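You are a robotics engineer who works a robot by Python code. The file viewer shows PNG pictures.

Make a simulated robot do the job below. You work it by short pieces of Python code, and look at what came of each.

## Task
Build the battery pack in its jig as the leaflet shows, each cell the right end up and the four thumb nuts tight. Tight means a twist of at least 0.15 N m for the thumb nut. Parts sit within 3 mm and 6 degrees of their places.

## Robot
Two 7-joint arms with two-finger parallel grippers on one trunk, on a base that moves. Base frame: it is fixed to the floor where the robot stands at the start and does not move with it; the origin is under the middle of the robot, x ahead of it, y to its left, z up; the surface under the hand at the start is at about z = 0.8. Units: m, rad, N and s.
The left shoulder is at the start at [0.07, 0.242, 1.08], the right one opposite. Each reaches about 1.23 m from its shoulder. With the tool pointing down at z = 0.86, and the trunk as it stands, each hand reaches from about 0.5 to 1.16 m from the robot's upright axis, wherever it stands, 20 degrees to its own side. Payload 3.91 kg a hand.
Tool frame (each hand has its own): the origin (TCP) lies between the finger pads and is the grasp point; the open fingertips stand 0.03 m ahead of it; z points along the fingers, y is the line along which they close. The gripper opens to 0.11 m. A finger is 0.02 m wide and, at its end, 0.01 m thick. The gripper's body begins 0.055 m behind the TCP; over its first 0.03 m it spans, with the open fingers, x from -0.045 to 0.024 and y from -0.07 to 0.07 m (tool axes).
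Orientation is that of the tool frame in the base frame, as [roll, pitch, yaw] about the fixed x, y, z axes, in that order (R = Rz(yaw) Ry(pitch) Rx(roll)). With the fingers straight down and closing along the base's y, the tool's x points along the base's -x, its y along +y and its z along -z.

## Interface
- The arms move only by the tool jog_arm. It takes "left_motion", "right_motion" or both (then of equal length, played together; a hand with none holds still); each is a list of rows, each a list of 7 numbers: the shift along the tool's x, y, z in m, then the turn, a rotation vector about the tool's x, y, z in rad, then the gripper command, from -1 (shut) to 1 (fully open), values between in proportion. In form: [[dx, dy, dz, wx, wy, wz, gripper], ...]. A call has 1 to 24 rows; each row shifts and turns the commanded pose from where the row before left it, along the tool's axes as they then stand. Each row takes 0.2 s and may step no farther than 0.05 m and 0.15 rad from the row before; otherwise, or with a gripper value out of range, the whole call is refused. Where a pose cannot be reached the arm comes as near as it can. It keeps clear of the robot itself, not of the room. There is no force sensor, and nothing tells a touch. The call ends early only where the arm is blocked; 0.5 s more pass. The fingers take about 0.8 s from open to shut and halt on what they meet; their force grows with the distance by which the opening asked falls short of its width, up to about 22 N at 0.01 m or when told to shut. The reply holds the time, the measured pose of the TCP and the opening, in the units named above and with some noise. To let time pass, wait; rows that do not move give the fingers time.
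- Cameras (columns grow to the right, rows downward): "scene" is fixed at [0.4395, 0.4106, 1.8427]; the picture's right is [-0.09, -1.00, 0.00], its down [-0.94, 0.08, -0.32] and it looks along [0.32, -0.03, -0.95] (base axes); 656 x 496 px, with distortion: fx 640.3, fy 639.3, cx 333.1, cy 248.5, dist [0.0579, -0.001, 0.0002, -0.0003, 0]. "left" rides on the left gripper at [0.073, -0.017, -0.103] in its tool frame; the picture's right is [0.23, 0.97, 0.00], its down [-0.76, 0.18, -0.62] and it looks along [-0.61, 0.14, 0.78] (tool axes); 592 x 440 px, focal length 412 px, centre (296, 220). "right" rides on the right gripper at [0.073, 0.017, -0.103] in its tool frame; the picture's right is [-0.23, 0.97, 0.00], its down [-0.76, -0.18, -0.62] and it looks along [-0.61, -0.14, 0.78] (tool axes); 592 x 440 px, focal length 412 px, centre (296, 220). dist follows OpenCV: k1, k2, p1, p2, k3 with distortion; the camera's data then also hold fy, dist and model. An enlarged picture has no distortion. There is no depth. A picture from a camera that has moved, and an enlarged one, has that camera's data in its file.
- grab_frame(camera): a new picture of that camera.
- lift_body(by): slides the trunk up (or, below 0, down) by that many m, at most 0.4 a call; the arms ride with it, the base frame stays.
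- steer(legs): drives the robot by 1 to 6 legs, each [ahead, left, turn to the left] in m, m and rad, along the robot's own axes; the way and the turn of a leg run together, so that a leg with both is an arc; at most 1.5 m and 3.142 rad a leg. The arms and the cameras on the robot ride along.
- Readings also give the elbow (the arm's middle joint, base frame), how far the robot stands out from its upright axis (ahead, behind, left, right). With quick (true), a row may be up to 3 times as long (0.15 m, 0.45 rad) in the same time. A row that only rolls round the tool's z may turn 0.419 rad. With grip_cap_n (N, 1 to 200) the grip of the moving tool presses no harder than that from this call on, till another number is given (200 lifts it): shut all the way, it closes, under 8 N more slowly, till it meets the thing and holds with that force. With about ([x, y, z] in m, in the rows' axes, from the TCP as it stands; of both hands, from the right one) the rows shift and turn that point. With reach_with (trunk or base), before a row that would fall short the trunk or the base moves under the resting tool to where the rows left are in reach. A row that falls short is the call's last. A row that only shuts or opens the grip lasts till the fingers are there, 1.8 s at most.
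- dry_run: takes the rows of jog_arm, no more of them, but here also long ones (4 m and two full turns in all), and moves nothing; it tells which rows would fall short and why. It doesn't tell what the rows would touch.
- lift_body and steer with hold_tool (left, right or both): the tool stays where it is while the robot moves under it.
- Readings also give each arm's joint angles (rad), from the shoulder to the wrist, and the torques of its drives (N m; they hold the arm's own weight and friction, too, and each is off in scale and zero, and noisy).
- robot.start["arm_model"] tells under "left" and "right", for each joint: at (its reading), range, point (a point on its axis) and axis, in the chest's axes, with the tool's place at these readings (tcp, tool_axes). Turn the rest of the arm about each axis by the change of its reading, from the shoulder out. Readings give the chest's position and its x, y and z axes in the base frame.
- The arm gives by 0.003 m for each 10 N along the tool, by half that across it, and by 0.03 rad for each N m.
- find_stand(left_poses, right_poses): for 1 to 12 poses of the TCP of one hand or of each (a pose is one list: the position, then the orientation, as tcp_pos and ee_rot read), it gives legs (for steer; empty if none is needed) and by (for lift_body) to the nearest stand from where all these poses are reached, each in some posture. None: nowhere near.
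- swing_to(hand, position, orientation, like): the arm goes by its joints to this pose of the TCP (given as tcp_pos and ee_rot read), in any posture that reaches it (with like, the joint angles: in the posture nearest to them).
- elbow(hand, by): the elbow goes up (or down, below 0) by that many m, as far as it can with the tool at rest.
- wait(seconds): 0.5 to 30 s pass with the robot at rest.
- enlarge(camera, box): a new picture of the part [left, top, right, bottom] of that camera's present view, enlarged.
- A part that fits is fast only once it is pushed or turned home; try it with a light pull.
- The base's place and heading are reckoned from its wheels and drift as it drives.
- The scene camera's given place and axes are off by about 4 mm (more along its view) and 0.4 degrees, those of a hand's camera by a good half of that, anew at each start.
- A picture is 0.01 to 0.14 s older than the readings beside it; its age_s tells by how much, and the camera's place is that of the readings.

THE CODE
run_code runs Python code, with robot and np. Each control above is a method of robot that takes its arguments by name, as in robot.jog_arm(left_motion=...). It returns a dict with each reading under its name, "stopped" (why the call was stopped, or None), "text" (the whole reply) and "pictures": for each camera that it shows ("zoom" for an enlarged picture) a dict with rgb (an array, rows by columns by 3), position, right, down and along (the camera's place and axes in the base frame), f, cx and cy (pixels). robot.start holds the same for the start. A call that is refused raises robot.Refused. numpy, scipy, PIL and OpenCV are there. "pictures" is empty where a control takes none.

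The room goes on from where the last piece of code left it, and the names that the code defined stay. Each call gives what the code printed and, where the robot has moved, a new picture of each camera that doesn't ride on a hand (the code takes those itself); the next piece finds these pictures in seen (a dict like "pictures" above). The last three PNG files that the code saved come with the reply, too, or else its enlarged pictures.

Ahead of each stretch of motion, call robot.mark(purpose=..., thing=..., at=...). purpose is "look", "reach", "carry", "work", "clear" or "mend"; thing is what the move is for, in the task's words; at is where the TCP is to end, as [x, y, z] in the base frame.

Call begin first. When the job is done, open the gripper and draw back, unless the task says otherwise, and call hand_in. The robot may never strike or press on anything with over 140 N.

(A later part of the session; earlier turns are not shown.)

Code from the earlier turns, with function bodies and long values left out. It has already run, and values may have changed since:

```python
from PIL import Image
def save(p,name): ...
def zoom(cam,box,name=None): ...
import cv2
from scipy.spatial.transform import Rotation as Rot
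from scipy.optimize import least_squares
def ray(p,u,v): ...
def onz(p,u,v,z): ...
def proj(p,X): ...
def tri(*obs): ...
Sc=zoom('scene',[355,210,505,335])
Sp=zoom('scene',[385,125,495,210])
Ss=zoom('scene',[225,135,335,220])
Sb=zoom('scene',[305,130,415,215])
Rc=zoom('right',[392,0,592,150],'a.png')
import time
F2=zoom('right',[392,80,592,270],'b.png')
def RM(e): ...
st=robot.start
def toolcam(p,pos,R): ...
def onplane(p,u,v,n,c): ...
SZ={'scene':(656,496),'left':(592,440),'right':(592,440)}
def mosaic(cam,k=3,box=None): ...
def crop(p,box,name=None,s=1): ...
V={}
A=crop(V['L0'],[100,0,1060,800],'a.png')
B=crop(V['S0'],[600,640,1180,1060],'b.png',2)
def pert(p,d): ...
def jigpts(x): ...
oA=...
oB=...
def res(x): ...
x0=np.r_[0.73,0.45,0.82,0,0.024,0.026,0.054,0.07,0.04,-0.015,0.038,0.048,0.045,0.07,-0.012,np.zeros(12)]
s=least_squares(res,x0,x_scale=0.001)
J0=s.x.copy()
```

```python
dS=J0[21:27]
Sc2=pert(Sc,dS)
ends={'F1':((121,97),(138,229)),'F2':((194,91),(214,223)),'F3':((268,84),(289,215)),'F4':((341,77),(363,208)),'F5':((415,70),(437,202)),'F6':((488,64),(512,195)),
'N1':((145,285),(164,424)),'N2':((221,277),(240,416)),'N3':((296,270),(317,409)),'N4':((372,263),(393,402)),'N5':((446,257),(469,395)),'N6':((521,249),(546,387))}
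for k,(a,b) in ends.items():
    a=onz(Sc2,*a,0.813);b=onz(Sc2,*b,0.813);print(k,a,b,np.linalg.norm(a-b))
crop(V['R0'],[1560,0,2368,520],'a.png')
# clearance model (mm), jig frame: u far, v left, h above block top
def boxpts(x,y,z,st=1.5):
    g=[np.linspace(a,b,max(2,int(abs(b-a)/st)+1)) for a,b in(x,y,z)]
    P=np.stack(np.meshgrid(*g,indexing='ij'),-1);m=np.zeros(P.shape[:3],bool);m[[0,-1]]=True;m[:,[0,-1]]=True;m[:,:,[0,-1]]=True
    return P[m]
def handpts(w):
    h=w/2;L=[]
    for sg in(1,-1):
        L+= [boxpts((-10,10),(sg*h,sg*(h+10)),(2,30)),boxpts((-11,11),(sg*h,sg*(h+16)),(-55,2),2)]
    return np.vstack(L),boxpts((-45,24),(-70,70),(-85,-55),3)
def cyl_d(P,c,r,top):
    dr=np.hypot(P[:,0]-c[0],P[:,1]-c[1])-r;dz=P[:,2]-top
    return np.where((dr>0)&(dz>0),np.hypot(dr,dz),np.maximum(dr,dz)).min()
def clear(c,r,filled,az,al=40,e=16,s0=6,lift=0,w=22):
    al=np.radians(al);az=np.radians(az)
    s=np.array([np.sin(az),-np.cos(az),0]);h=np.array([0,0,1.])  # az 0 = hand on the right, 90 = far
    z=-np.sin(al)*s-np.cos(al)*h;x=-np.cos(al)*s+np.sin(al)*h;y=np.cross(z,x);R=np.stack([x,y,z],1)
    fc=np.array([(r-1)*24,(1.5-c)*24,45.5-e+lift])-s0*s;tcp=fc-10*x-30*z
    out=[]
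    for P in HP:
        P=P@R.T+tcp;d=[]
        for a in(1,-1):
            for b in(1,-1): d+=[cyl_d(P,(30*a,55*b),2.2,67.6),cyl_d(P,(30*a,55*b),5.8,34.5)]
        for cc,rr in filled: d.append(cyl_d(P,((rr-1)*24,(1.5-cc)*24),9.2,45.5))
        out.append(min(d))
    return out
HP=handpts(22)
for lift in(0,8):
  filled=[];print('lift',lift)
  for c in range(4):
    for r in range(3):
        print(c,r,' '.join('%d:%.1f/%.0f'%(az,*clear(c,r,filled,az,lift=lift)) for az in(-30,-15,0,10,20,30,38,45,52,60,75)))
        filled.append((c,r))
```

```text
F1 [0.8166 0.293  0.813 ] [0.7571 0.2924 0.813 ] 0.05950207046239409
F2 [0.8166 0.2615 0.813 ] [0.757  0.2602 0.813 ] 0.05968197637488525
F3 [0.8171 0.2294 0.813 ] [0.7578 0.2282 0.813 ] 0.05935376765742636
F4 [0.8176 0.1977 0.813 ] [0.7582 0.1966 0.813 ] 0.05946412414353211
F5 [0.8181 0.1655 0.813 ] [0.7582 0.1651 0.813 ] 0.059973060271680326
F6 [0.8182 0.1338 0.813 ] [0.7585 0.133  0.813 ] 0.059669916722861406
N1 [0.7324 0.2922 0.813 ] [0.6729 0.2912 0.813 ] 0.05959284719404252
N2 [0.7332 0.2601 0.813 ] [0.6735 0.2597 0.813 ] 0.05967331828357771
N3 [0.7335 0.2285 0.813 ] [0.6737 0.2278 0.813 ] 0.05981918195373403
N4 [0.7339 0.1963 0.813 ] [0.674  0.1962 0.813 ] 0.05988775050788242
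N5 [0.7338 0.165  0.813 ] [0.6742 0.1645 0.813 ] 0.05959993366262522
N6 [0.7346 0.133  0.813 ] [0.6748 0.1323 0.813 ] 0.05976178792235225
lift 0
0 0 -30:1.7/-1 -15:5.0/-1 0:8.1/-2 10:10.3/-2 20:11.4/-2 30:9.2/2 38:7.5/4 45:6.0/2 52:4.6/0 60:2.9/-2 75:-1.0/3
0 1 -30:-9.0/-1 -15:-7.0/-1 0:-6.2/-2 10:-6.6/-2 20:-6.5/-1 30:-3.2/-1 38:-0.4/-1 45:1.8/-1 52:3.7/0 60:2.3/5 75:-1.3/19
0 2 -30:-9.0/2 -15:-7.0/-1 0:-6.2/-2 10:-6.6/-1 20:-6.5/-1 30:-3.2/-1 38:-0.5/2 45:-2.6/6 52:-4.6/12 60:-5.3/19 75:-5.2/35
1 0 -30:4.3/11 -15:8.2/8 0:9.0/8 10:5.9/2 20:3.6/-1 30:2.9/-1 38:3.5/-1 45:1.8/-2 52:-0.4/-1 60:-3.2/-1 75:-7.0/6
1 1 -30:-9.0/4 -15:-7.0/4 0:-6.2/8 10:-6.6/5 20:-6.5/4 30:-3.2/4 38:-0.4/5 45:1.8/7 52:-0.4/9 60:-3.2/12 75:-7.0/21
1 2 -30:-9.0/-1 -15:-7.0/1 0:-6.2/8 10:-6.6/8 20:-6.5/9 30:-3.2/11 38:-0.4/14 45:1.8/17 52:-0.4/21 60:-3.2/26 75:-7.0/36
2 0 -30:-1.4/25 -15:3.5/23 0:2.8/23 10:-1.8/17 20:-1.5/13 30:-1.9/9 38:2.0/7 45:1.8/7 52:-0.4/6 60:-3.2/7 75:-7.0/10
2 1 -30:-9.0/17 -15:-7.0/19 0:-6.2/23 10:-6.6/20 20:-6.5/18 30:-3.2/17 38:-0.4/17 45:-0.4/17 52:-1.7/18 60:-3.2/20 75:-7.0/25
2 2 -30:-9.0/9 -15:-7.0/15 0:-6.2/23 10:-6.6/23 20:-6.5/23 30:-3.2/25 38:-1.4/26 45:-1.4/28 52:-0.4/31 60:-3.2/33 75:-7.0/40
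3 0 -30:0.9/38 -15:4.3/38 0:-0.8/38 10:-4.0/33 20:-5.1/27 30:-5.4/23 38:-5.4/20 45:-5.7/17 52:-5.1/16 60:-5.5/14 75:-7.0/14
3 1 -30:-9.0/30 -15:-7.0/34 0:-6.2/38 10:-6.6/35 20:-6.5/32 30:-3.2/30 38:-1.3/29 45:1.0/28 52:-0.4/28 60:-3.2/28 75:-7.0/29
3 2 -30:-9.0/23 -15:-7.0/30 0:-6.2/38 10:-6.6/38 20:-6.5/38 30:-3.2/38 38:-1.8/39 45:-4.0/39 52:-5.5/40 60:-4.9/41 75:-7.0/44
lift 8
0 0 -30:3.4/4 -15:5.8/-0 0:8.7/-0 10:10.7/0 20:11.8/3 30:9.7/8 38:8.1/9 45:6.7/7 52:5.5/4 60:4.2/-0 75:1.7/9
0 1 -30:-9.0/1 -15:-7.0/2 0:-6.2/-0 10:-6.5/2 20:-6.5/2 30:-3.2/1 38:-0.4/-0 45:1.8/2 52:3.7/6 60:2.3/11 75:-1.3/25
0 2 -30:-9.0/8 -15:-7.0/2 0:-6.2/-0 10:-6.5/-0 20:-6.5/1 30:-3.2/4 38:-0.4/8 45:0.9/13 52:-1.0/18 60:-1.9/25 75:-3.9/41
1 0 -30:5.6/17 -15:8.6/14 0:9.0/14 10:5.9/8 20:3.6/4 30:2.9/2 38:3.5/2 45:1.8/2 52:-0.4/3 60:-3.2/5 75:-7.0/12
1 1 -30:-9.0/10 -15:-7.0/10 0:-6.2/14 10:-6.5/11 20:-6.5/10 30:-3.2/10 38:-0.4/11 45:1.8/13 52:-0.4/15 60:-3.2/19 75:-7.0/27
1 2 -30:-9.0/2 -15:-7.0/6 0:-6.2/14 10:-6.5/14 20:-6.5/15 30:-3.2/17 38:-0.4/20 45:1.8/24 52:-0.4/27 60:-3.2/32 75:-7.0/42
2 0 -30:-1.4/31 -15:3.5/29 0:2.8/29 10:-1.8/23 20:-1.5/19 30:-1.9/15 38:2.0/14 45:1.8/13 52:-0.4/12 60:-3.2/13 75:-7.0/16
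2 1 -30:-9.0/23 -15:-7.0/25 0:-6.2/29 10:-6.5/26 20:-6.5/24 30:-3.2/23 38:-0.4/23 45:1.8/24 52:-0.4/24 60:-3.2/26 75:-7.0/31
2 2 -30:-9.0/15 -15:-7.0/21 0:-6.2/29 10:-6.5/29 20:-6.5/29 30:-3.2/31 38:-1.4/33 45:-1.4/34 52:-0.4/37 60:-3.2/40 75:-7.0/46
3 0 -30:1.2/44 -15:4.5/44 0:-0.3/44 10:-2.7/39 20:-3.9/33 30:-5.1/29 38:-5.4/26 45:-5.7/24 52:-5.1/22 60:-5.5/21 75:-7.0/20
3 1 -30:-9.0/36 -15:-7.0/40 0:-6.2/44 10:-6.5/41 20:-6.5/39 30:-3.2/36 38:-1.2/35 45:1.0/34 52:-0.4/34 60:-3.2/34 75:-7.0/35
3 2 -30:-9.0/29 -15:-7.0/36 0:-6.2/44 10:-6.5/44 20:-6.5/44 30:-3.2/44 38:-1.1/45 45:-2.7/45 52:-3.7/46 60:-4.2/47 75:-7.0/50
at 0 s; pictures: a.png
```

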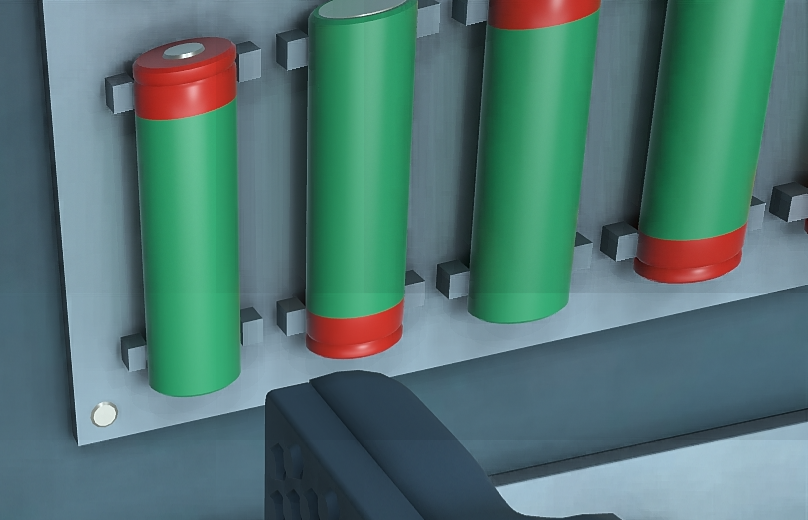

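```python
from scipy.spatial.transform import Slerp
def Rz(a): return Rot.from_euler('z',a).as_matrix()
def Ry(a): return Rot.from_euler('y',a).as_matrix()
def Rx(a): return Rot.from_euler('x',a).as_matrix()
RD=np.diag([-1.,1,-1])
def Rtilt(deg,yaw=0): return Rz(np.radians(yaw))@Ry(-np.radians(deg))@RD
def Rins(az,al=40):
    al=np.radians(al);az=np.radians(az);s=np.array([np.sin(az),-np.cos(az),0]);h=np.array([0,0,1.])
    z=-np.sin(al)*s-np.cos(al)*h;x=-np.cos(al)*s+np.sin(al)*h
    return np.stack([x,np.cross(z,x),z],1)
def g_of(w): return float(np.clip(w/0.055-1,-1,1))
CMD={h:[np.array(st[h+'_tcp_pos']),RM(st[h+'_ee_rot']),1.0] for h in('left','right')}
def rows_from(p0,R0,poses):
    rows=[]
    for p,R,g in poses:
        rows.append([float(v) for v in np.r_[R0.T@(p-p0),Rot.from_matrix(R0.T@R).as_rotvec(),g]]);p0,R0=p,R
    return rows
print(Rtilt(50))
P=[(np.array([0.665,0.25,0.99]),Rtilt(10),-0.5),(np.array([0.66,0.26,0.835]),Rtilt(50),-0.5),(np.array([0.68,0.28,0.92]),Rtilt(40),-0.5),(np.array([0.72,0.38,0.96]),Rtilt(0,-20),-0.5),(np.array([0.725,0.46,0.95]),Rins(30),-0.5),(np.array([0.725,0.46,0.88]),Rins(30),-0.5)]
r=robot.dry_run(right_motion=rows_from(*CMD['right'][:2],P));print(r['text'])
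for az in(-15,0,45,60):
    r=robot.dry_run(right_motion=rows_from(*CMD['right'][:2],P[:4]+[(np.array([0.775,0.46,0.96]),Rins(az),-0.5),(np.array([0.775,0.46,0.88]),Rins(az),-0.5)]));print(az,r['text'])
```

```text
[[-0.6428  0.      0.766 ]
 [ 0.      1.      0.    ]
 [-0.766   0.     -0.6428]]
every row is in reach
-15 every row is in reach
0 every row is in reach
45 every row is in reach
60 right hand would fall short: row 5, 6 (row 5: joint 2 at its end (1 is at the shoulder); short by 0.01 m and 0.07 rad; no clear posture reaches the last pose from here; it does with the base 0.1 m ahead and 0.0 to the left; it does with the tool turned by [0.349, -0.192, -0.332] rad about the base axes; with reach_with the robot looks for a place from which the rows are in reach)
at 0 s; pictures: scene
```

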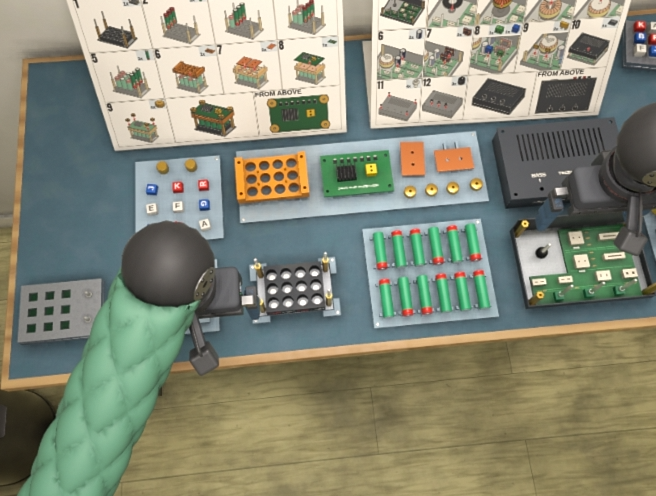

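```python
AM=st['arm_model']
def fk(h,q,ch=None,full=False):
    m=AM[h];R=np.eye(3);t=np.zeros(3);pts=[]
    for i in range(7):
        p=R@np.array(m['point'][i])+t;a=R@np.array(m['axis'][i]);a/=np.linalg.norm(a);pts.append((p,a))
        Q=Rot.from_rotvec(a*(q[i]-m['at'][i])).as_matrix();t=Q@(t-p)+p;R=Q@R
    cp,cR=ch if ch is not None else (np.array(st['chest position']),np.array(st['chest axes']).T)
    pos=cp+cR@(R@np.array(m['tcp'])+t);Rt=cR@R@np.array(m['tool_axes']).T
    if full: return pos,Rt,[(cp+cR@p,cR@a) for p,a in pts]
    return pos,Rt
print(fk('right',st['right_joint angles']),fk('left',st['left_joint angles']))
def ik(h,p,R,q0,w=0.003,ch=None):
    rg=np.array(AM[h]['range']);q0=np.clip(q0,rg[:,0]+1e-3,rg[:,1]-1e-3)
    def f(q):
        a,b=fk(h,q,ch);return np.r_[a-p,0.3*Rot.from_matrix(b@R.T).as_rotvec(),w*(q-q0)]
    s=least_squares(f,q0,bounds=(rg[:,0],rg[:,1]));return s.x,np.linalg.norm(s.fun[:6])
def follow(h,poses,q,dy=0,dx=0):
    p0,R0=fk(h,q)
    for p,R,*_ in poses:
        p=p-[dx,dy,0];sl=Slerp([0,1],Rot.from_matrix([R0,R]))
        for t in np.linspace(0,1,6)[1:]: q,e=ik(h,p0+(p-p0)*t,sl(t).as_matrix(),q)
        p0,R0=p,R;print(np.round(q,2),'err %.4f'%e,'elbow',fk(h,q,full=True)[2][3][0],'wrist',fk(h,q,full=True)[2][5][0])
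    return q
for dy in(0,0.18):
    print(dy);follow('right',P[:4]+[(np.array([0.765,0.46,0.96]),Rins(45)),(np.array([0.765,0.46,0.88]),Rins(45)),(np.array([0.72,0.39,0.88]),Rins(0))],np.array(st['right_joint angles']),dy)
print(robot.find_stand(right_poses=[[0.765,0.46,0.88]+list(Rot.from_matrix(Rins(50)).as_euler('xyz')),[0.9,0.47,0.85,3.1416,0,3.1416],[0.66,0.13,0.835]+list(Rot.from_matrix(Rtilt(50)).as_euler('xyz'))])['text'])
```

```text
(array([0.7293, 0.0255, 1.0571]), array([[-1.    , -0.0012,  0.0078],
       [-0.0013,  1.    ,  0.003 ],
       [-0.0078,  0.003 , -1.    ]])) (array([0.6372, 0.5445, 1.0643]), array([[-1.0001, -0.0019,  0.0079],
       [-0.0019,  1.    ,  0.0035],
       [-0.0079,  0.0035, -1.    ]]))
0
[ 1.53  0.06 -1.34  1.67 -1.77  1.8  -1.58] err 0.0000 elbow [ 0.6121 -0.2376  1.0657] wrist [0.632  0.25   1.1771]
[ 1.49  0.04 -1.74  1.86 -2.53  1.68 -1.29] err 0.0000 elbow [ 0.6099 -0.2255  1.0327] wrist [0.5145 0.26   0.9571]
[ 1.55  0.02 -1.58  1.78 -2.29  1.69 -1.43] err 0.0000 elbow [ 0.6116 -0.2177  1.0671] wrist [0.5579 0.28   1.0655]
[ 1.46 -0.22 -1.28  1.19 -1.79  1.82 -1.42] err 0.0000 elbow [ 0.588  -0.0886  1.0336] wrist [0.72   0.38   1.1499]
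[ 1.35 -0.38 -0.98  0.75 -1.54  1.66 -1.25] err 0.0000 elbow [ 0.5537 -0.0128  0.9932] wrist [0.8513 0.3737 1.1055]
[ 1.27 -0.37 -1.02  0.74 -1.57  1.61 -1.31] err 0.0000 elbow [ 0.5459 -0.016   0.9519] wrist [0.8513 0.3737 1.0255]
[ 1.08 -0.08 -1.06  1.45 -1.98  1.32 -0.29] err 0.0000 elbow [ 0.5512 -0.1661  0.8419] wrist [0.72   0.2679 1.0255]
0.18
[ 1.48  0.38 -1.29  1.94 -1.74  1.83 -1.64] err 0.0000 elbow [ 0.5842 -0.4107  1.0461] wrist [0.632  0.07   1.1771]
[ 1.39  0.4  -1.66  2.15 -2.66  1.69 -1.42] err 0.0000 elbow [ 0.5744 -0.4162  0.9839] wrist [0.5145 0.08   0.9571]
[ 1.46  0.36 -1.49  2.07 -2.34  1.72 -1.52] err 0.0000 elbow [ 0.5865 -0.3982  1.0264] wrist [0.5579 0.1    1.0655]
[ 1.4   0.1  -1.23  1.57 -1.75  1.89 -1.39] err 0.0000 elbow [ 0.6059 -0.2638  1.0002] wrist [0.72   0.2    1.1499]
[ 1.24 -0.04 -0.98  1.22 -1.45  1.73 -1.12] err 0.0000 elbow [ 0.5873 -0.1916  0.9254] wrist [0.8513 0.1937 1.1055]
[ 1.16 -0.02 -1.02  1.22 -1.5   1.68 -1.18] err 0.0000 elbow [ 0.574  -0.1986  0.8847] wrist [0.8513 0.1937 1.0255]
[ 1.01  0.21 -0.98  1.73 -1.88  1.39 -0.32] err 0.0000 elbow [ 0.5341 -0.325   0.8121] wrist [0.72   0.0879 1.0255]
legs: [[0.15, 0.225, 0.0]]
by: 0.1
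at 0 s; pictures: scene
```

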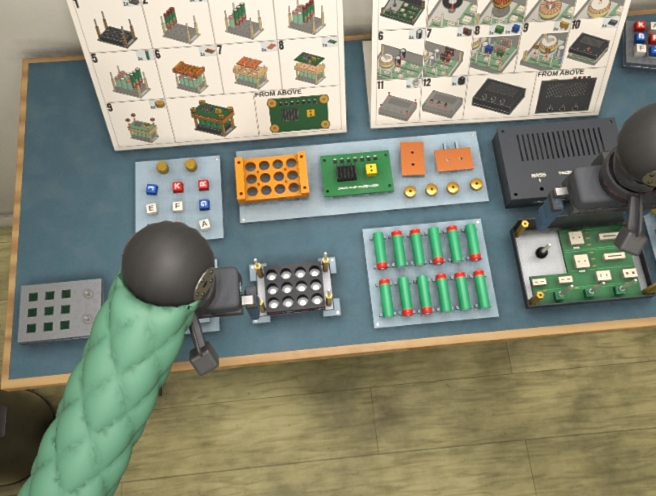

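```python
def show(r,h='right'):
    print('t',r['time_s'],'stopped',r['stopped'],'pos',r[h+'_tcp_pos'],'rot',r[h+'_ee_rot'],'w',r[h+'_grip_width'],'\n q',r[h+'_joint angles'],'tau',r[h+'_joint torques'],'elbow',r[h+'_elbow'],'chest',r['chest position'],r['robot x, y, heading'])
robot.mark(purpose='reach',thing='first cell',at=[0.739,0.26,1.05])
r=robot.lift_body(by=0.1,hold_tool='right');show(r)
r=robot.steer(legs=[[0.0,0.23,0.0]]);print(r['text']);LAST=r
for i in range(5):
    p=robot.grab_frame(camera='right')['pictures']['right'];print(p['position'],p['along'],p['right'])
save(p,'a.png')
```

```text
t 2.2 stopped None pos [0.739, 0.0286, 1.0506] rot [-3.138, -0.002, 3.142] w 0.1101 
 q [1.442, 0.429, -1.278, 1.778, -1.646, 1.826, -1.82] tau [43.97, -3.44, 18.36, 3.69, 0.14, -0.52, -0.03] elbow [0.5717, -0.4358, 1.1221] chest [0.0108, 0.004, 1.1774] [0.0, 0.0007, 0.0]
time_s: 4.4
left_tcp_pos: [0.6474, 0.776, 1.1571]
left_ee_rot: [-3.14, -0.001, 3.139]
left_grip_width: 0.1101
left_joint angles: [1.183, 1.297, -0.759, 1.908, 1.611, -2.012, 0.576]
left_joint torques: [27.3, 16.01, 17.18, -2.27, -0.4, -0.58, 0.18]
left_elbow: [0.2365, 0.9892, 1.1363]
right_tcp_pos: [0.7363, 0.2556, 1.0494]
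right_ee_rot: [3.141, -0.001, 3.137]
right_grip_width: 0.1101
right_joint angles: [1.44, 0.433, -1.276, 1.78, -1.646, 1.824, -1.82]
right_joint torques: [45.69, -2.15, 18.08, 2.29, 0.25, -0.48, -0.04]
right_elbow: [0.5728, -0.2054, 1.1253]
trunk travel left (down, up): [-0.623, 0.317]
robot x, y, heading: [-0.0007, 0.2363, -0.002]
stands out: [0.794, 0.27, 0.85, 0.518]
chest position: [0.0083, 0.2345, 1.1769]
chest axes: [[1.0, -0.0025, -0.0091], [0.0025, 1.0, -0.0024], [0.0091, 0.0024, 1.0]]
[0.6651 0.272  1.1524] [ 0.6055 -0.1422 -0.7831] [0.2289 0.9735 0.0002]
[0.6651 0.272  1.1524] [ 0.6055 -0.1422 -0.7831] [0.2289 0.9735 0.0002]
[0.6651 0.272  1.1524] [ 0.6055 -0.1422 -0.7831] [0.2289 0.9735 0.0002]
[0.6651 0.272  1.1524] [ 0.6055 -0.1422 -0.7831] [0.2289 0.9735 0.0002]
[0.6651 0.272  1.1524] [ 0.6055 -0.1422 -0.7831] [0.2289 0.9735 0.0002]
at 4 s; pictures: scene, a.png
```

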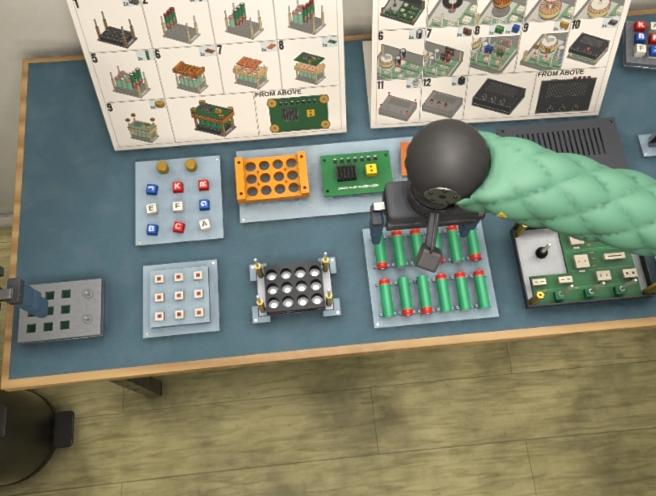

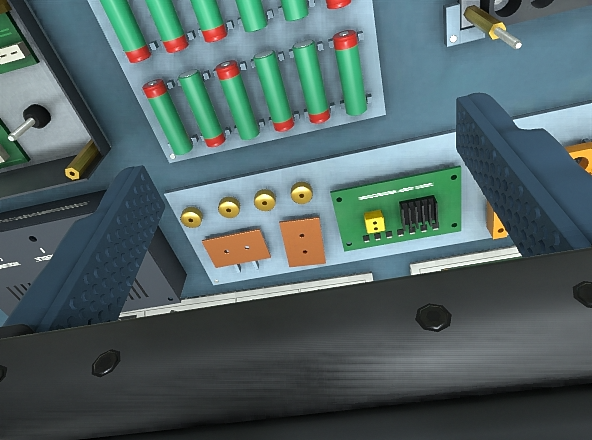

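```python
V['R1']=mosaic('right',4,[0,0,592,330]);print(V['R1']['pos_sd'])
for i in range(3):
    time.sleep(0.5);r=robot.grab_frame(camera='right');p=r['pictures']['right'];print(p['position'],p['along'],p['right'],p['age_s'],r['taken'])
r=robot.dry_run(right_motion=[[0,0,0,0,0,0,1]]);print(r.keys())
print(LAST['pictures'].keys())
crop(V['R1'],[380,0,1600,700],'a.png');crop(V['R1'],[620,500,2000,1180],'b.png')
```

```text
[0. 0. 0.]
[0.6651 0.272  1.1524] [ 0.6055 -0.1422 -0.7831] [0.2289 0.9735 0.0002] 0.114 
[0.6651 0.272  1.1524] [ 0.6055 -0.1422 -0.7831] [0.2289 0.9735 0.0002] 0.114 
[0.6651 0.272  1.1524] [ 0.6055 -0.1422 -0.7831] [0.2289 0.9735 0.0002] 0.114 
dict_keys(['stopped', 'text', 'every row is in reach', 'pictures'])
dict_keys([])
at 4 s; pictures: scene, a.png, b.png
```

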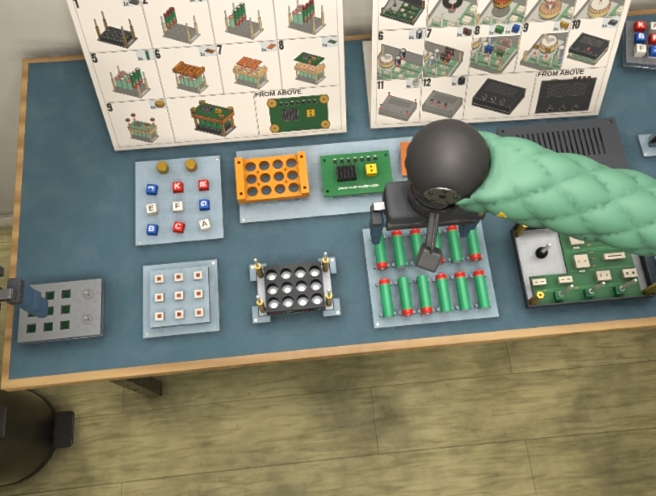

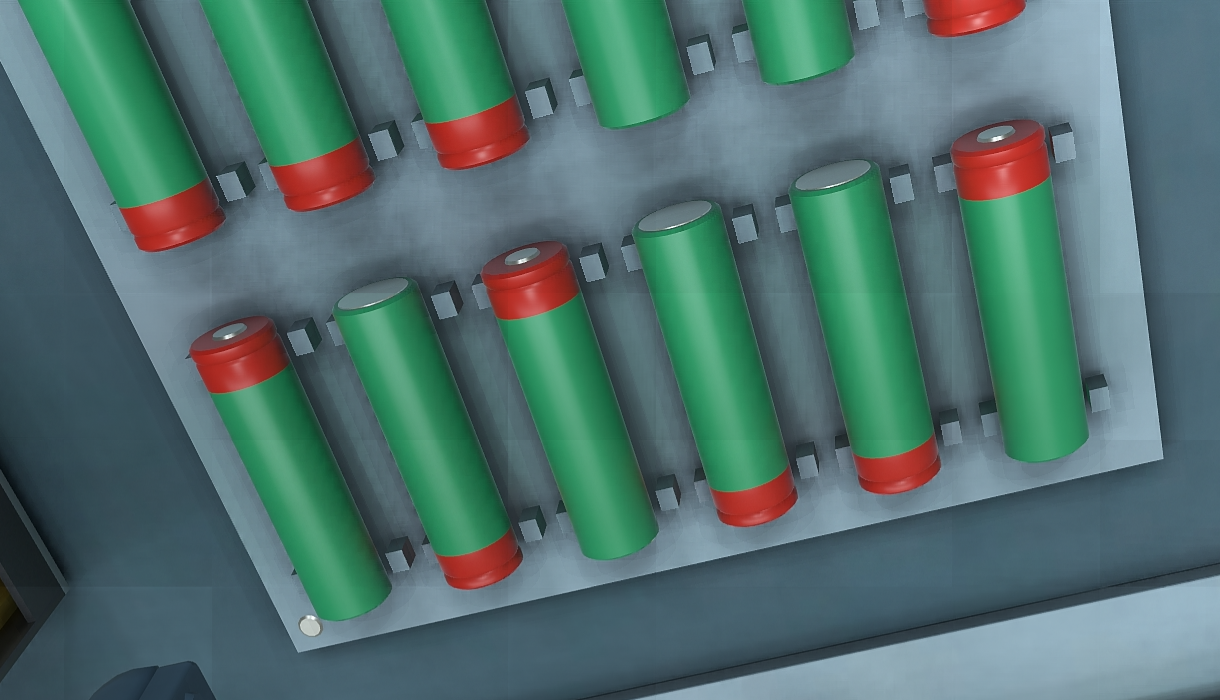

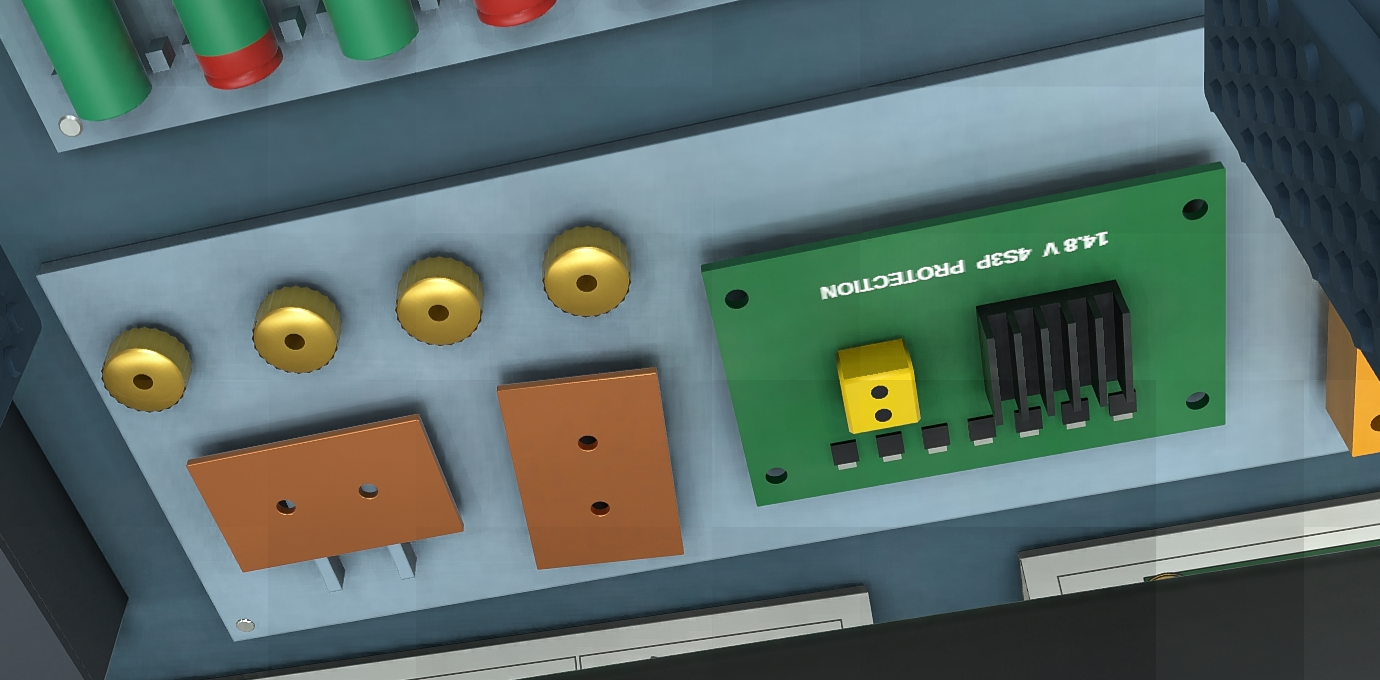

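```python
from scipy.interpolate import CubicSpline,PchipInterpolator
from scipy.spatial.transform import RotationSpline
_az=np.radians(13.13);_tl=np.radians(38.5)
CN=np.array([0.073,0.017,-0.103])
_al=np.array([-np.sin(_tl)*np.cos(_az),-np.sin(_tl)*np.sin(_az),np.cos(_tl)]);_ri=np.array([-np.sin(_az),np.cos(_az),0]);RCN=np.stack([_ri,np.cross(_al,_ri),_al],1)
def camR(p):
    M=np.stack([p['right'],p['down'],p['along']],1);u,_,vt=np.linalg.svd(M);return u@vt
def tool_from_cam(p):
    R=camR(p)@RCN.T;return np.array(p['position'])-R@CN,R
LOG=[]
def rv(Ra,Rb): return Rot.from_matrix(Ra@Rb.T).as_rotvec()
def path(p0,R0,wps,vmax=0.04,wmax=0.135,nmin=2):
    """smooth path through waypoints [(p,R)], eased at both ends"""
    Ps=np.array([p0]+[w[0] for w in wps]);Rs=[R0]+[w[1] for w in wps]
    d=np.array([max(np.linalg.norm(Ps[i+1]-Ps[i])/vmax,np.linalg.norm(rv(Rs[i+1],Rs[i]))/wmax,0.3) for i in range(len(wps))]);u=np.r_[0,np.cumsum(d)]
    fp=PchipInterpolator(u,Ps);rel=np.array([rv(R,R0) for R in Rs]);fr=PchipInterpolator(u,rel)
    uu=np.linspace(0,u[-1],400);pp=fp(uu);rr=Rot.from_rotvec(fr(uu))
    c=np.r_[0,np.cumsum(np.maximum(np.maximum(np.linalg.norm(np.diff(pp,axis=0),axis=1)/vmax,(rr[1:]*rr[:-1].inv()).magnitude()/wmax),1e-9))]
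    L=c[-1];n=max(nmin,int(np.ceil(L+1.4)))
    sp=np.ones(n)
    if n>=3: sp[0]=sp[-1]=0.4
    if n>=6: sp[1]=sp[-2]=0.85
    t=np.cumsum(sp)/sp.sum()*L;ui=np.interp(t,c,uu)
    return [(fp(x),Rot.from_rotvec(fr(x)).as_matrix()@R0) for x in ui]
def send(poses,ws,**kw):
    """poses: commanded poses; ws: openings"""
    p0,R0,_=CMD['right'];r=None
    P=[(p,R,g_of(w)) for (p,R),w in zip(poses,ws)]
    rows=rows_from(p0,R0,P)
    for i in range(0,len(rows),24):
        r=robot.jog_arm(right_motion=rows[i:i+24],**kw)
        if r['stopped']: print('STOPPED',r['text']);break
    CMD['right']=[P[-1][0].copy(),P[-1][1].copy(),ws[-1]]
    return after(r)
def after(r,quiet=False):
    global LAST,CUR
    LAST=r;p=robot.grab_frame(camera='right')['pictures']['right'];CUR=p
    pc,Rc_=tool_from_cam(p);c=CMD['right']
    LOG.append(dict(t=r['time_s'],cmd=(c[0].copy(),c[1].copy()),cam=(pc,Rc_),tcp=(np.array(r['right_tcp_pos']),RM(r['right_ee_rot'])),q=r['right_joint angles'],tau=r['right_joint torques'],w=r['right_grip_width']))
    if not quiet:
        print('t %.1f'%r['time_s'],'cmd',c[0],'| cam-cmd',np.round((pc-c[0])*1000,2),np.round(rv(Rc_,c[1])*1000,1),'| tcp-cmd',np.round((r['right_tcp_pos']-c[0])*1000,1),np.round(rv(RM(r['right_ee_rot']),c[1])*1000,1),'w %.1f'%(r['right_grip_width']*1000))
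        print('   q',r['right_joint angles'],'tau',r['right_joint torques'],'elb',r['right_elbow'],'chest z',r['chest position'][2])
    return r
def go(wps,w=None,wfrac=(0,0.6),vmax=0.04,wmax=0.135,nmin=2,**kw):
    p0,R0,w0=CMD['right'];poses=path(p0,R0,[(np.array(p,float),R) for p,R in wps],vmax,wmax,nmin);n=len(poses)
    if w is None: w=w0
    ws=[w0+(w-w0)*float(np.clip(((i+1)/n-wfrac[0])/max(wfrac[1]-wfrac[0],1e-6),0,1)) for i in range(n)]
    return send(poses,ws,**kw)
pc,Rc_=tool_from_cam(V['R1']);print(pc,rv(Rc_,RD))
CMD['right']=[pc.copy(),Rc_.copy(),0.11]
robot.mark(purpose='reach',thing='first cell',at=[0.66,0.285,0.99])
r=go([([0.66,0.285,0.99],Rtilt(10))],w=0.024,wfrac=(0,0.2))
print(r['pictures'].keys())
V['R2']=mosaic('right',4,[0,0,592,330]);crop(V['R2'],[0,0,2368,1320],'a.png',0.6)
```

```text
[0.738  0.2549 1.0493] [ 0.0004  0.0006 -0.0018]
t 5.7 cmd [0.66  0.285 0.99 ] | cam-cmd [0.37 2.11 0.5 ] [ 0.8  2.5 -5.2] | tcp-cmd [-0.7  2.8  1.7] [ 1.6  4.5 -3.3] w 23.2
   q [1.436, 0.442, -1.414, 2.005, -1.82, 1.7, -1.616] tau [40.42, -3.01, 17.18, 3.35, 0.09, -0.37, -0.26] elb [0.5669, -0.2134, 1.116] chest z 1.1777
dict_keys([])
at 6 s; pictures: scene, a.png
```

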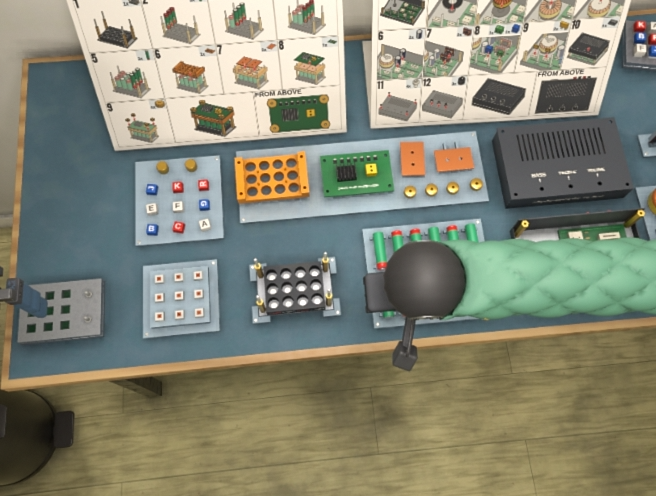

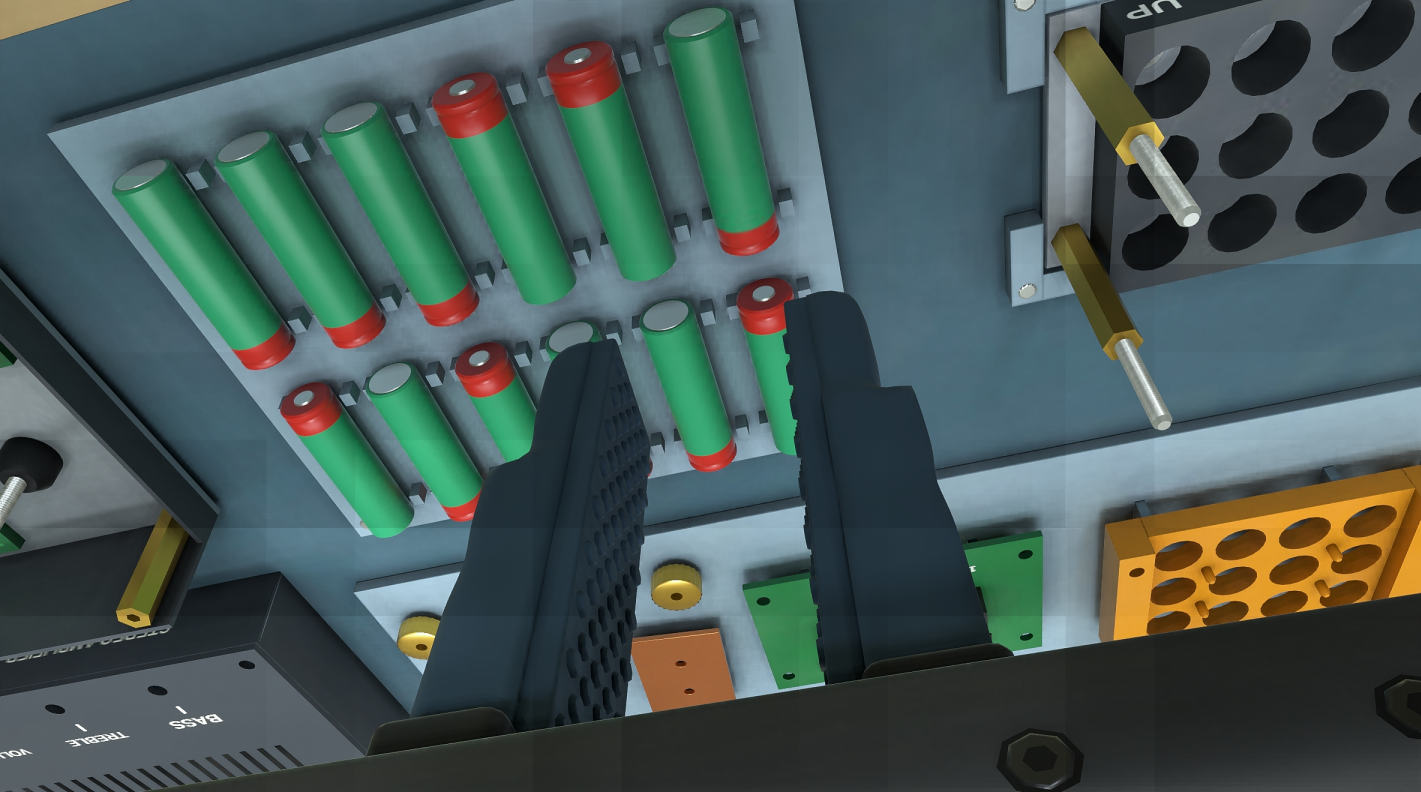

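```python
a2=crop(V['R2'],[0,0,2368,1320],None,0.6);a1=crop(V['R1'],[380,0,1600,700]);b1=crop(V['R1'],[620,500,2000,1180])
a1j=crop(V['R1'],[1700,0,2368,300],'a.png',2)
OBS=[('R2',a2,dict(eN1=(699,25),eN2=(581,56),eN3=(461,88),eN4=(350,118),eN5=(242,147),eN6=(140,176),eF1=(765,293),eF2=(665,315),eF4=(479,357),eF5=(389,379),eF6=(304,399),topNR=(1191,216),topFR=(1162,421),scrFR=(1027,290),hexNR=(1139,143),hexFR=(1123,345),h30=(1172,82),h20=(1271,58),h21=(1256,145),h11=(1351,123),h32=(1155,241),h22=(1242,222),h12=(1331,202),nut1=(676,597),bNR=(763,601),bNL=(1025,554),bFL=(1026,636),bFR=(789,676),p1N=(681,663),p1F=(689,691),sNR=(1137,572),tNR=(48,133),tFR=(361,536),uNR=(355,594)),1.0),
('R1',a1,dict(eF1=(995,134),eF2=(833,175),eF3=(676,215),eF4=(521,256),eF5=(373,293),eF6=(229,332),tscr=(310,626),tFR=(298,652),tFL=(1163,458)),1.2),
('R1',b1,dict(nut1=(587,283),nut2=(438,313),nut3=(294,341),nut4=(143,381),p1N=(588,442),p1F=(600,508),p2L=(368,490),p2R=(286,507),bNR=(736,298),bNL=(1195,209),bFL=(1197,400),bFR=(776,475),uscr=(245,625),uNR=(37,275)),1.2),
('R0',Rc,dict(eF6=(135,38),tFR=(57,326),tscr=(76,304)),1.0),('R0',F2,dict(uscr=(164,392),nut4=(183,226),p2R=(236,311),p2L=(292,300),uNR=(122,155)),1.0),
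('S',Sp,dict(nut1=(154,387),nut2=(280,376),nut3=(406,365),nut4=(544,344),p1F=(165,160),p1N=(169,231),p2L=(371,205),p2R=(449,198),uscr=(521,55),uNR=(615,447)),1.0),
('S',Sb,dict(bFL=(117,179),bFR=(477,148),bNL=(136,360),bNR=(503,328)),1.0),('S',Ss,dict(sFL=(85,162),sFR=(453,126),sNL=(98,346),sNR=(472,309)),1.0),
('S',Sc,dict(eF1=(137,236),eF4=(363,214),eF6=(513,201),eN2=(240,422),eN3=(318,415),eF2=(214,229),eF3=(289,221),eF5=(437,209),eN1=(164,430),eN4=(393,409),eN5=(469,401),eN6=(546,394),tscr=(518,48),tFR=(529,35),tFL=(58,76),tNR=(603,427),tNL=(106,474)),1.2),
('S',B,oB,1.5),('L0',A,oA,1.2)]
def campert(p,m,d):
    """m: mount error in the camera's axes; d: view error in the base axes"""
    q=dict(p);R=camR(p);R2=Rot.from_rotvec(d[3:]).as_matrix()@R@Rot.from_rotvec(m[3:]).as_matrix()
    q['position']=np.array(p['position'])+R@m[:3]+d[:3];q['right'],q['down'],q['along']=R2.T;return q
def pointBA(OBS,free=True):
    jn=set(jigpts(J0[:15]));names=sorted({k for _,_,o,_ in OBS for k in o}-jn);views=sorted({v for v,*_ in OBS})
    X0=[]
    for n in names:
        for v,p,o,_ in OBS:
            if n in o: X0.append(onz(p,*o[n],0.815));break
    nv=len(views)
    def un(x): return x[:15],x[15:21],x[21:24],x[24:24+6*nv].reshape(-1,6),x[24+6*nv:].reshape(-1,3)
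    def res(x):
        j,m,od,D,X=un(x);P=jigpts(j);P.update(zip(names,X));r=[]
        for v,p,o,sg in OBS:
            d=D[views.index(v)].copy()
            if v in('R0','L0'): d[:2]+=od[:2]+od[2]*np.array([-p['position'][1],p['position'][0]]);d[5]+=od[2]
            q=campert(p,m if v[0]=='R' else np.zeros(6),d)
            r.append(((proj(q,[P[k] for k in o])-np.array(list(o.values())))/sg).ravel())
        r+=[m/np.r_[[0.0015]*3,[0.003]*3],od/[0.004,0.004,0.004]]
        for v,d in zip(views,D): r.append(d/(np.r_[[0.006]*3,[0.008]*3] if v=='S' else np.r_[[0.002]*3,[0.004]*3] if v=='L0' else np.r_[[0.0005]*3,[0.001]*3]))
        r.append([(j[4]-0.024)/0.0001]);r.append([(P[k][2]-P['sNR'][2])/0.0002 for k in('sFL','sFR','sNL')]+[(P['tNL'][2]-P['tNR'][2])/0.0002])
        return np.concatenate(r)
    s=least_squares(res,np.r_[J0[:15],np.zeros(9+6*nv),np.ravel(X0)],x_scale=0.001,loss='soft_l1')
    j,m,od,D,X=un(s.x);P=jigpts(j);P.update(zip(names,X));print('rms',np.sqrt(np.mean(s.fun**2)));print('jig',j*1000);print('mount',m*1000,'odo',od*1000)
    for v,d in zip(views,D): print(v,d*1000)
    return j,m,dict(zip(views,D)),P,names
JG,MR,DV,PT,names=pointBA(OBS)
for n in names: print(n,np.round(PT[n]*1000,1))
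```

```text
rms 0.47168432714060077
jig [732.7434 439.2481 829.2568  10.0331  23.9793  29.9992  55.0715  66.544   34.1068 -20.1432  39.3144  48.248   45.9442  67.9421 -18.6717]
mount [ 0.2501 -0.5089  0.6245  1.2044 -2.1763 -0.6585] odo [-1.6922 -0.3651 -1.2159]
L0 [-0.3525 -0.0428  0.4196 -7.219  -2.5546 -0.4029]
R0 [-0.0027 -0.003   0.0793 -0.0329 -0.1343 -0.0803]
R1 [-0.1365  0.3174  0.0292  0.0284  0.1801 -0.3685]
R2 [ 0.179  -0.2709 -0.1739 -0.224   0.1235  0.3467]
S [ -1.8815  -4.2619   6.7579  -6.6578 -10.1861   0.3742]
bFL [964.6 369.9 819.9]
bFR [965.8 259.8 819.8]
bNL [904.2 369.2 820.1]
bNR [905.3 259.  819.9]
eF1 [755.1 288.7 815.3]
eF2 [755.  256.5 815.6]
eF3 [752.  226.5 828.1]
eF4 [756.1 192.2 814.7]
eF5 [755.5 161.  817. ]
eF6 [756.5 128.6 816. ]
eN1 [669.4 288.4 821. ]
eN2 [671.3 256.5 815.7]
eN3 [671.2 223.6 816.5]
eN4 [670.3 193.  819.4]
eN5 [670.5 161.2 819.4]
eN6 [671.5 128.9 818.1]
nut1 [892.5 224.  819.8]
nut2 [893.  185.9 819.7]
nut3 [893.8 147.6 818.6]
nut4 [897.2 105.3 818.8]
p1F [968.8 210.5 817.3]
p1N [944.9 212.4 817.1]
p2L [948.3 149.9 817. ]
p2R [948.6 126.  817.4]
sFL [965.  520.2 836.1]
sFR [967.6 410.1 836.1]
sNL [904.7 518.8 836.1]
sNR [907.3 408.8 836.1]
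tFL [832.8 314.3 806.6]
tFR [834.8 106.4 806.4]
tNL [656.6 312.5 805.4]
tNR [658.8 104.2 805.4]
tscr [828.8 112.2 806.7]
uNR [867.4  85.7 805.8]
uscr [1001.1   93.1  806.7]
at 6 s; pictures: a.png
```

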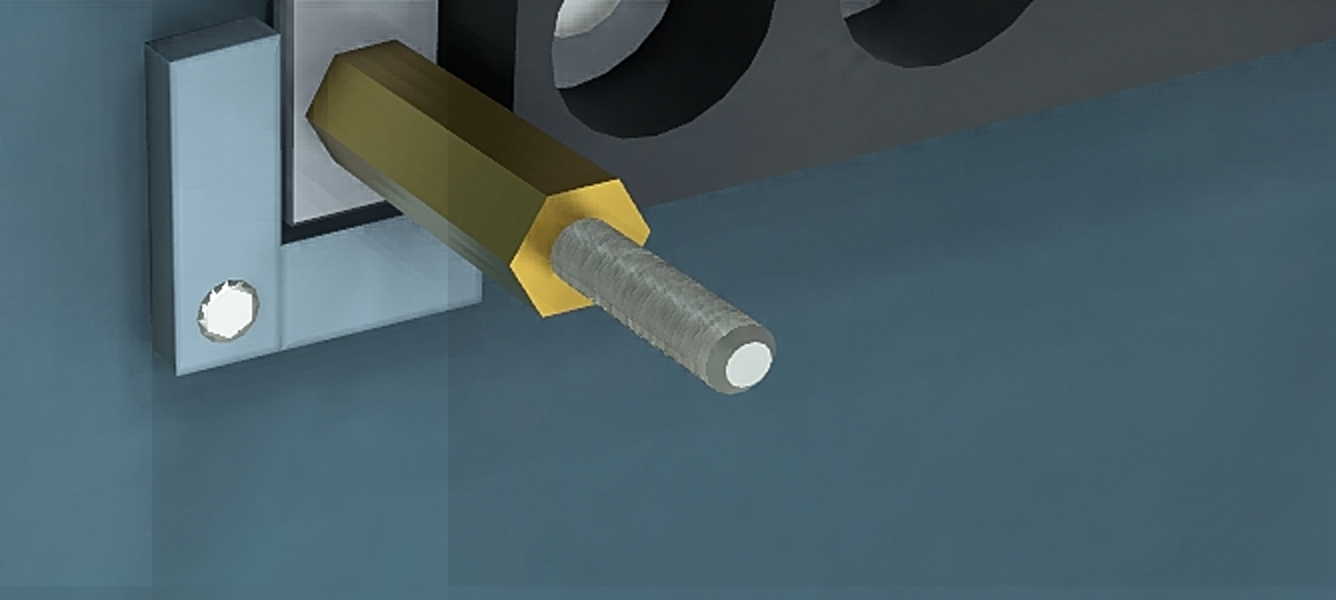

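```python
Z6=np.zeros(6)
def prep(p,sg=1.0):
    if '_im' not in p: p['_im']=cv2.GaussianBlur(p['rgb'].astype(np.float32),(0,0),sg)
    return p['_im']
def edges(p,uv,nr,rng,ch=None,thr=2.0):
    im=prep(p);t=np.arange(-rng-1,rng+1.01,0.5)
    X=(uv[:,None,:]+nr[:,None,:]*t[None,:,None]).astype(np.float32);tg=np.stack([-nr[:,1],nr[:,0]],1).astype(np.float32)
    pr=sum(cv2.remap(im,X[...,0]+k*tg[:,:1],X[...,1]+k*tg[:,1:],cv2.INTER_LINEAR,borderMode=cv2.BORDER_REPLICATE) for k in(-1.5,0,1.5))/3
    g=pr[:,2:]-pr[:,:-2];t=t[1:-1]
    g=np.linalg.norm(g,axis=2) if ch is None else g@np.array(ch,np.float32)
    i=np.argmax(g[:,1:-1]*np.exp(-0.5*(t[1:-1]/(1.2*rng))**2),1)+1;k=np.arange(len(uv))
    for _ in range(3):
        i=np.clip(i+(g[k,i+1]>g[k,i]).astype(int)-((g[k,i-1]>g[k,i])&(g[k,i+1]<=g[k,i])).astype(int),1,len(t)-2)
    a,b,c=g[k,i-1],g[k,i],g[k,i+1];off=t[i]+0.5*np.clip(0.5*(a-c)/np.minimum(a-2*b+c,-1e-6),-1,1)
    H,W=im.shape[:2];ok=(b>thr)&(i>1)&(i<len(t)-2)&(uv[:,0]>rng)&(uv[:,0]<W-rng)&(uv[:,1]>rng)&(uv[:,1]<H-rng)
    return uv+nr*off[:,None],ok
def frame(a):
    a=np.array(a,float);a/=np.linalg.norm(a);e=np.array([0,1.,0]) if abs(a[1])<0.9 else np.array([1.,0,0]);e1=np.cross(e,a);e1/=np.linalg.norm(e1);return a,e1,np.cross(a,e1)
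def circ(c,a,r,n=40,toward=None,half=np.pi):
    a,e1,e2=frame(a);t0=0
    if toward is not None: t0=np.arctan2(np.dot(toward,e2),np.dot(toward,e1))
    t=t0+(np.arange(n)+0.5)/n*2*half-half;rad=np.outer(np.cos(t),e1)+np.outer(np.sin(t),e2)
    return np.array(c)+r*rad,np.cross(a,rad),rad       # points, tangent, outward
def silh(c0,c1,r,o,n=14):
    a=(c1-c0)/np.linalg.norm(c1-c0);v=o-c0;v=v-a*(v@a);d=np.linalg.norm(v);v/=d;w=np.cross(a,v);P=[];O=[]
    for sg in(1,-1):
        rad=v*r/d+sg*w*np.sqrt(1-(r/d)**2);P.append(c0+np.outer(np.linspace(0,1,n),c1-c0)+r*rad);O.append(np.tile(rad,(n,1)))
    return np.vstack(P),np.tile(a,(2*n,1)),np.vstack(O)
def seg(a,b,out,n=10):
    a=np.array(a,float);b=np.array(b,float);return a+np.outer((np.arange(n)+0.5)/n,b-a),np.tile((b-a)/np.linalg.norm(b-a),(n,1)),np.tile(np.array(out,float),(n,1))
def hit_cyl(o,P,c0,c1,r):
    """does the sight line o->P pass through the cylinder?"""
    a=c1-c0;L=np.linalg.norm(a);a=a/L;D=P-o;oo=o-c0;Dp=D-np.outer(D@a,a);op=oo-a*(oo@a)
    A_=(Dp**2).sum(1)+1e-18;B_=Dp@op;C_=op@op-r*r;di=B_**2-A_*C_;sq=np.sqrt(np.maximum(di,0));t0=(-B_-sq)/A_;t1=(-B_+sq)/A_
    da=D@a;da=np.where(abs(da)<1e-12,1e-12,da);u0=(0-oo@a)/da;u1=(L-oo@a)/da
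    lo=np.maximum(np.maximum(t0,np.minimum(u0,u1)),0);hi=np.minimum(np.minimum(t1,np.maximum(u0,u1)),0.998)
    return (di>0)&(lo<hi)
def hit_box(o,P,lo,hi):
    D=P-o;D=np.where(abs(D)<1e-12,1e-12,D);a=(np.array(lo)-o)/D;b=(np.array(hi)-o)/D
    return np.maximum(np.minimum(a,b).max(1),0)<np.minimum(np.maximum(a,b).min(1),0.998)
def hit_hand(p,P,w,m=0.0012):
    pos,R=tool_from_cam(p);Q=(P-pos)@R;h=w/2;o=CN;H=np.zeros(len(P),bool)
    for y0,y1,z0,z1,xw in[(h-m,h+0.010+m,-0.06,0.029+m,0.0105),(h-m,h+0.016+m,-0.06,0.001+m,0.012),(h-m,h+0.021,-0.07,-0.03,0.014)]:
        H|=hit_box(o,Q,[-xw-m,y0,z0],[xw+m,y1,z1])|hit_box(o,Q,[-xw-m,-y1,z0],[xw+m,-y0,z1])
    return H|hit_box(o,Q,[-0.05,-0.2,-0.09],[0.026,0.2,-0.054])
def efit(model,x0,prior,rngs=(12,6,4),draw=None,sig=0.5,verbose=False):
    """model(x,vis)-> list of (picture, camera, (P,T,O), channel, mask or None)"""
    x=np.array(x0,float)
    for rng in rngs:
        M=model(x,True);D=[]
        for p,q,(P,T,O),ch,vis in M:
            uv=proj(q,P);tg=proj(q,P+T*1e-4)-uv;tg/=np.linalg.norm(tg,axis=1)[:,None]+1e-12;nr=np.stack([tg[:,1],-tg[:,0]],1)
            nr*=np.where(((proj(q,P+O*2e-4)-uv)*nr).sum(1)<0,-1,1)[:,None]
            e,ok=edges(p,uv,nr,rng,ch)
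            if vis is not None: ok&=vis
            D.append((e,nr,ok))
        def res(x): return np.concatenate([(((proj(m[1],m[2][0])-e)*nr).sum(1))[ok]/sig for m,(e,nr,ok) in zip(model(x,False),D)]+[np.asarray(prior(x),float)])
        npr=len(prior(x));fs=max(1.0,rng/4)
        def rho(z):
            r=np.stack([np.log1p(z),1/(1+z),-1/(1+z)**2]);
            if npr: r[0,-npr:]=z[-npr:];r[1,-npr:]=1;r[2,-npr:]=0
            return r
        s=least_squares(res,x,x_scale=0.001,loss=rho,f_scale=fs,max_nfev=40);x=s.x
    r=s.fun[:len(s.fun)-npr]*sig;info=dict(n=len(r),med=float(np.median(abs(r))) if len(r) else 9,inl=float(np.mean(abs(r)<1.2)) if len(r) else 0)
    try: info['sd']=np.sqrt(np.diag(np.linalg.inv(s.jac.T@s.jac)))
    except Exception: info['sd']=None
    ims={}
    for m,(e,nr,ok) in zip(model(x,False),D):
        p=m[0];im=ims.setdefault(id(p),p['rgb'].copy());uv=proj(m[1],m[2][0]);d=abs(((uv-e)*nr).sum(1))
        for u,o_,dd in zip(uv,ok,d):
            if o_ and np.all(abs(u)<1e4): cv2.circle(im,(int(round(u[0])),int(round(u[1]))),2,(255,255,0) if dd<1.2 else (255,0,255),-1)
    info['ims']=list(ims.values());return x,info
def dump(im,name,box=None,s=1):
    if box is not None: im=im[box[1]:box[3],box[0]:box[2]]
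    if s!=1: im=cv2.resize(im,None,fx=s,fy=s,interpolation=cv2.INTER_AREA if s<1 else cv2.INTER_CUBIC)
    Image.fromarray(im).save(name)
RED={'F1':'n','F2':'f','F3':'f','F4':'n','F5':'f','F6':'n','N1':'f','N2':'n','N3':'n','N4':'f','N5':'f','N6':'f'}
CK=list(RED)
GRN=[0.5,-1,0.5]
VW={'R0':(V['R0'],0.11),'R1':(V['R1'],0.11),'R2':(V['R2'],0.0232)}
def m_tray(x,vis):
    r,zc,L,band,rd,rb,hb,hr=x[:8];C=x[8:44].reshape(12,3);out=[]
    for v,(p,w) in VW.items():
        q=campert(p,MR,DV[v]);o=q['position']
        for k,(cx,cy,yw) in zip(CK,C):
            a=np.array([np.cos(yw),np.sin(yw),0]);c=np.array([cx,cy,zc]);sg=1 if RED[k]=='f' else -1
            pl=c+sg*a*L/2;mi=c-sg*a*L/2
            cur=[(silh(mi+sg*a*0.003,pl-sg*a*0.014,r,o),GRN),(circ(pl-sg*a*band,a,r,14,o-c,1.1),None)]
            cur.append((circ(mi,a,rd,20),None) if sg>0 else (circ(pl+sg*a*hb,a,rb,12),None))
            for cu,ch in cur: out.append((p,q,cu,ch,~hit_hand(p,cu[0],w) if vis else None))
        if v=='R2':
            P=jigpts(JG)
            for k in('h30','h20','h10','h21','h11','h32','h22','h12'): out.append((p,q,circ(P[k],[0,0,1],hr,30),None,None))
    return out
x0=np.r_[0.009,0.815,0.065,0.010,0.0078,0.003,0.0005,0.0093,np.ravel([[(0.7875 if k[0]=='F' else 0.7035)+0.0003*(int(k[1])-1),(0.289 if k[0]=='F' else 0.2882)-0.032*(int(k[1])-1),0.01] for k in CK])]
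xT,inf=efit(m_tray,x0,lambda x:(x-x0)/0.005,rngs=(10,6,4,3))
print(xT[:8]*1000,inf['n'],inf['med'],inf['inl']);print(xT[8:].reshape(12,3)*1000)
dump(inf['ims'][1],'a.png',[380,0,1600,700]);dump(inf['ims'][2],'b.png',[100,0,2368,900],0.65)
```

```text
[  9.0609 815.4355  64.9691   9.5002   7.5423   3.3851   0.0351   9.4419] 1229 0.20867891728023952 0.8958502847843776
[[787.0455 288.8201  12.5817]
 [787.5336 256.7593  10.7127]
 [787.8327 224.6797   9.4937]
 [787.9978 192.6764  10.6018]
 [788.4602 160.6262   9.7707]
 [788.6027 128.6599   9.4285]
 [703.0802 287.9536   9.5623]
 [703.2229 255.9148   9.1698]
 [703.5353 223.8478   9.1151]
 [703.9722 191.8164   9.1964]
 [704.2913 159.7853   9.6457]
 [704.6016 127.8119   9.7055]]
at 6 s; pictures: a.png, b.png
```

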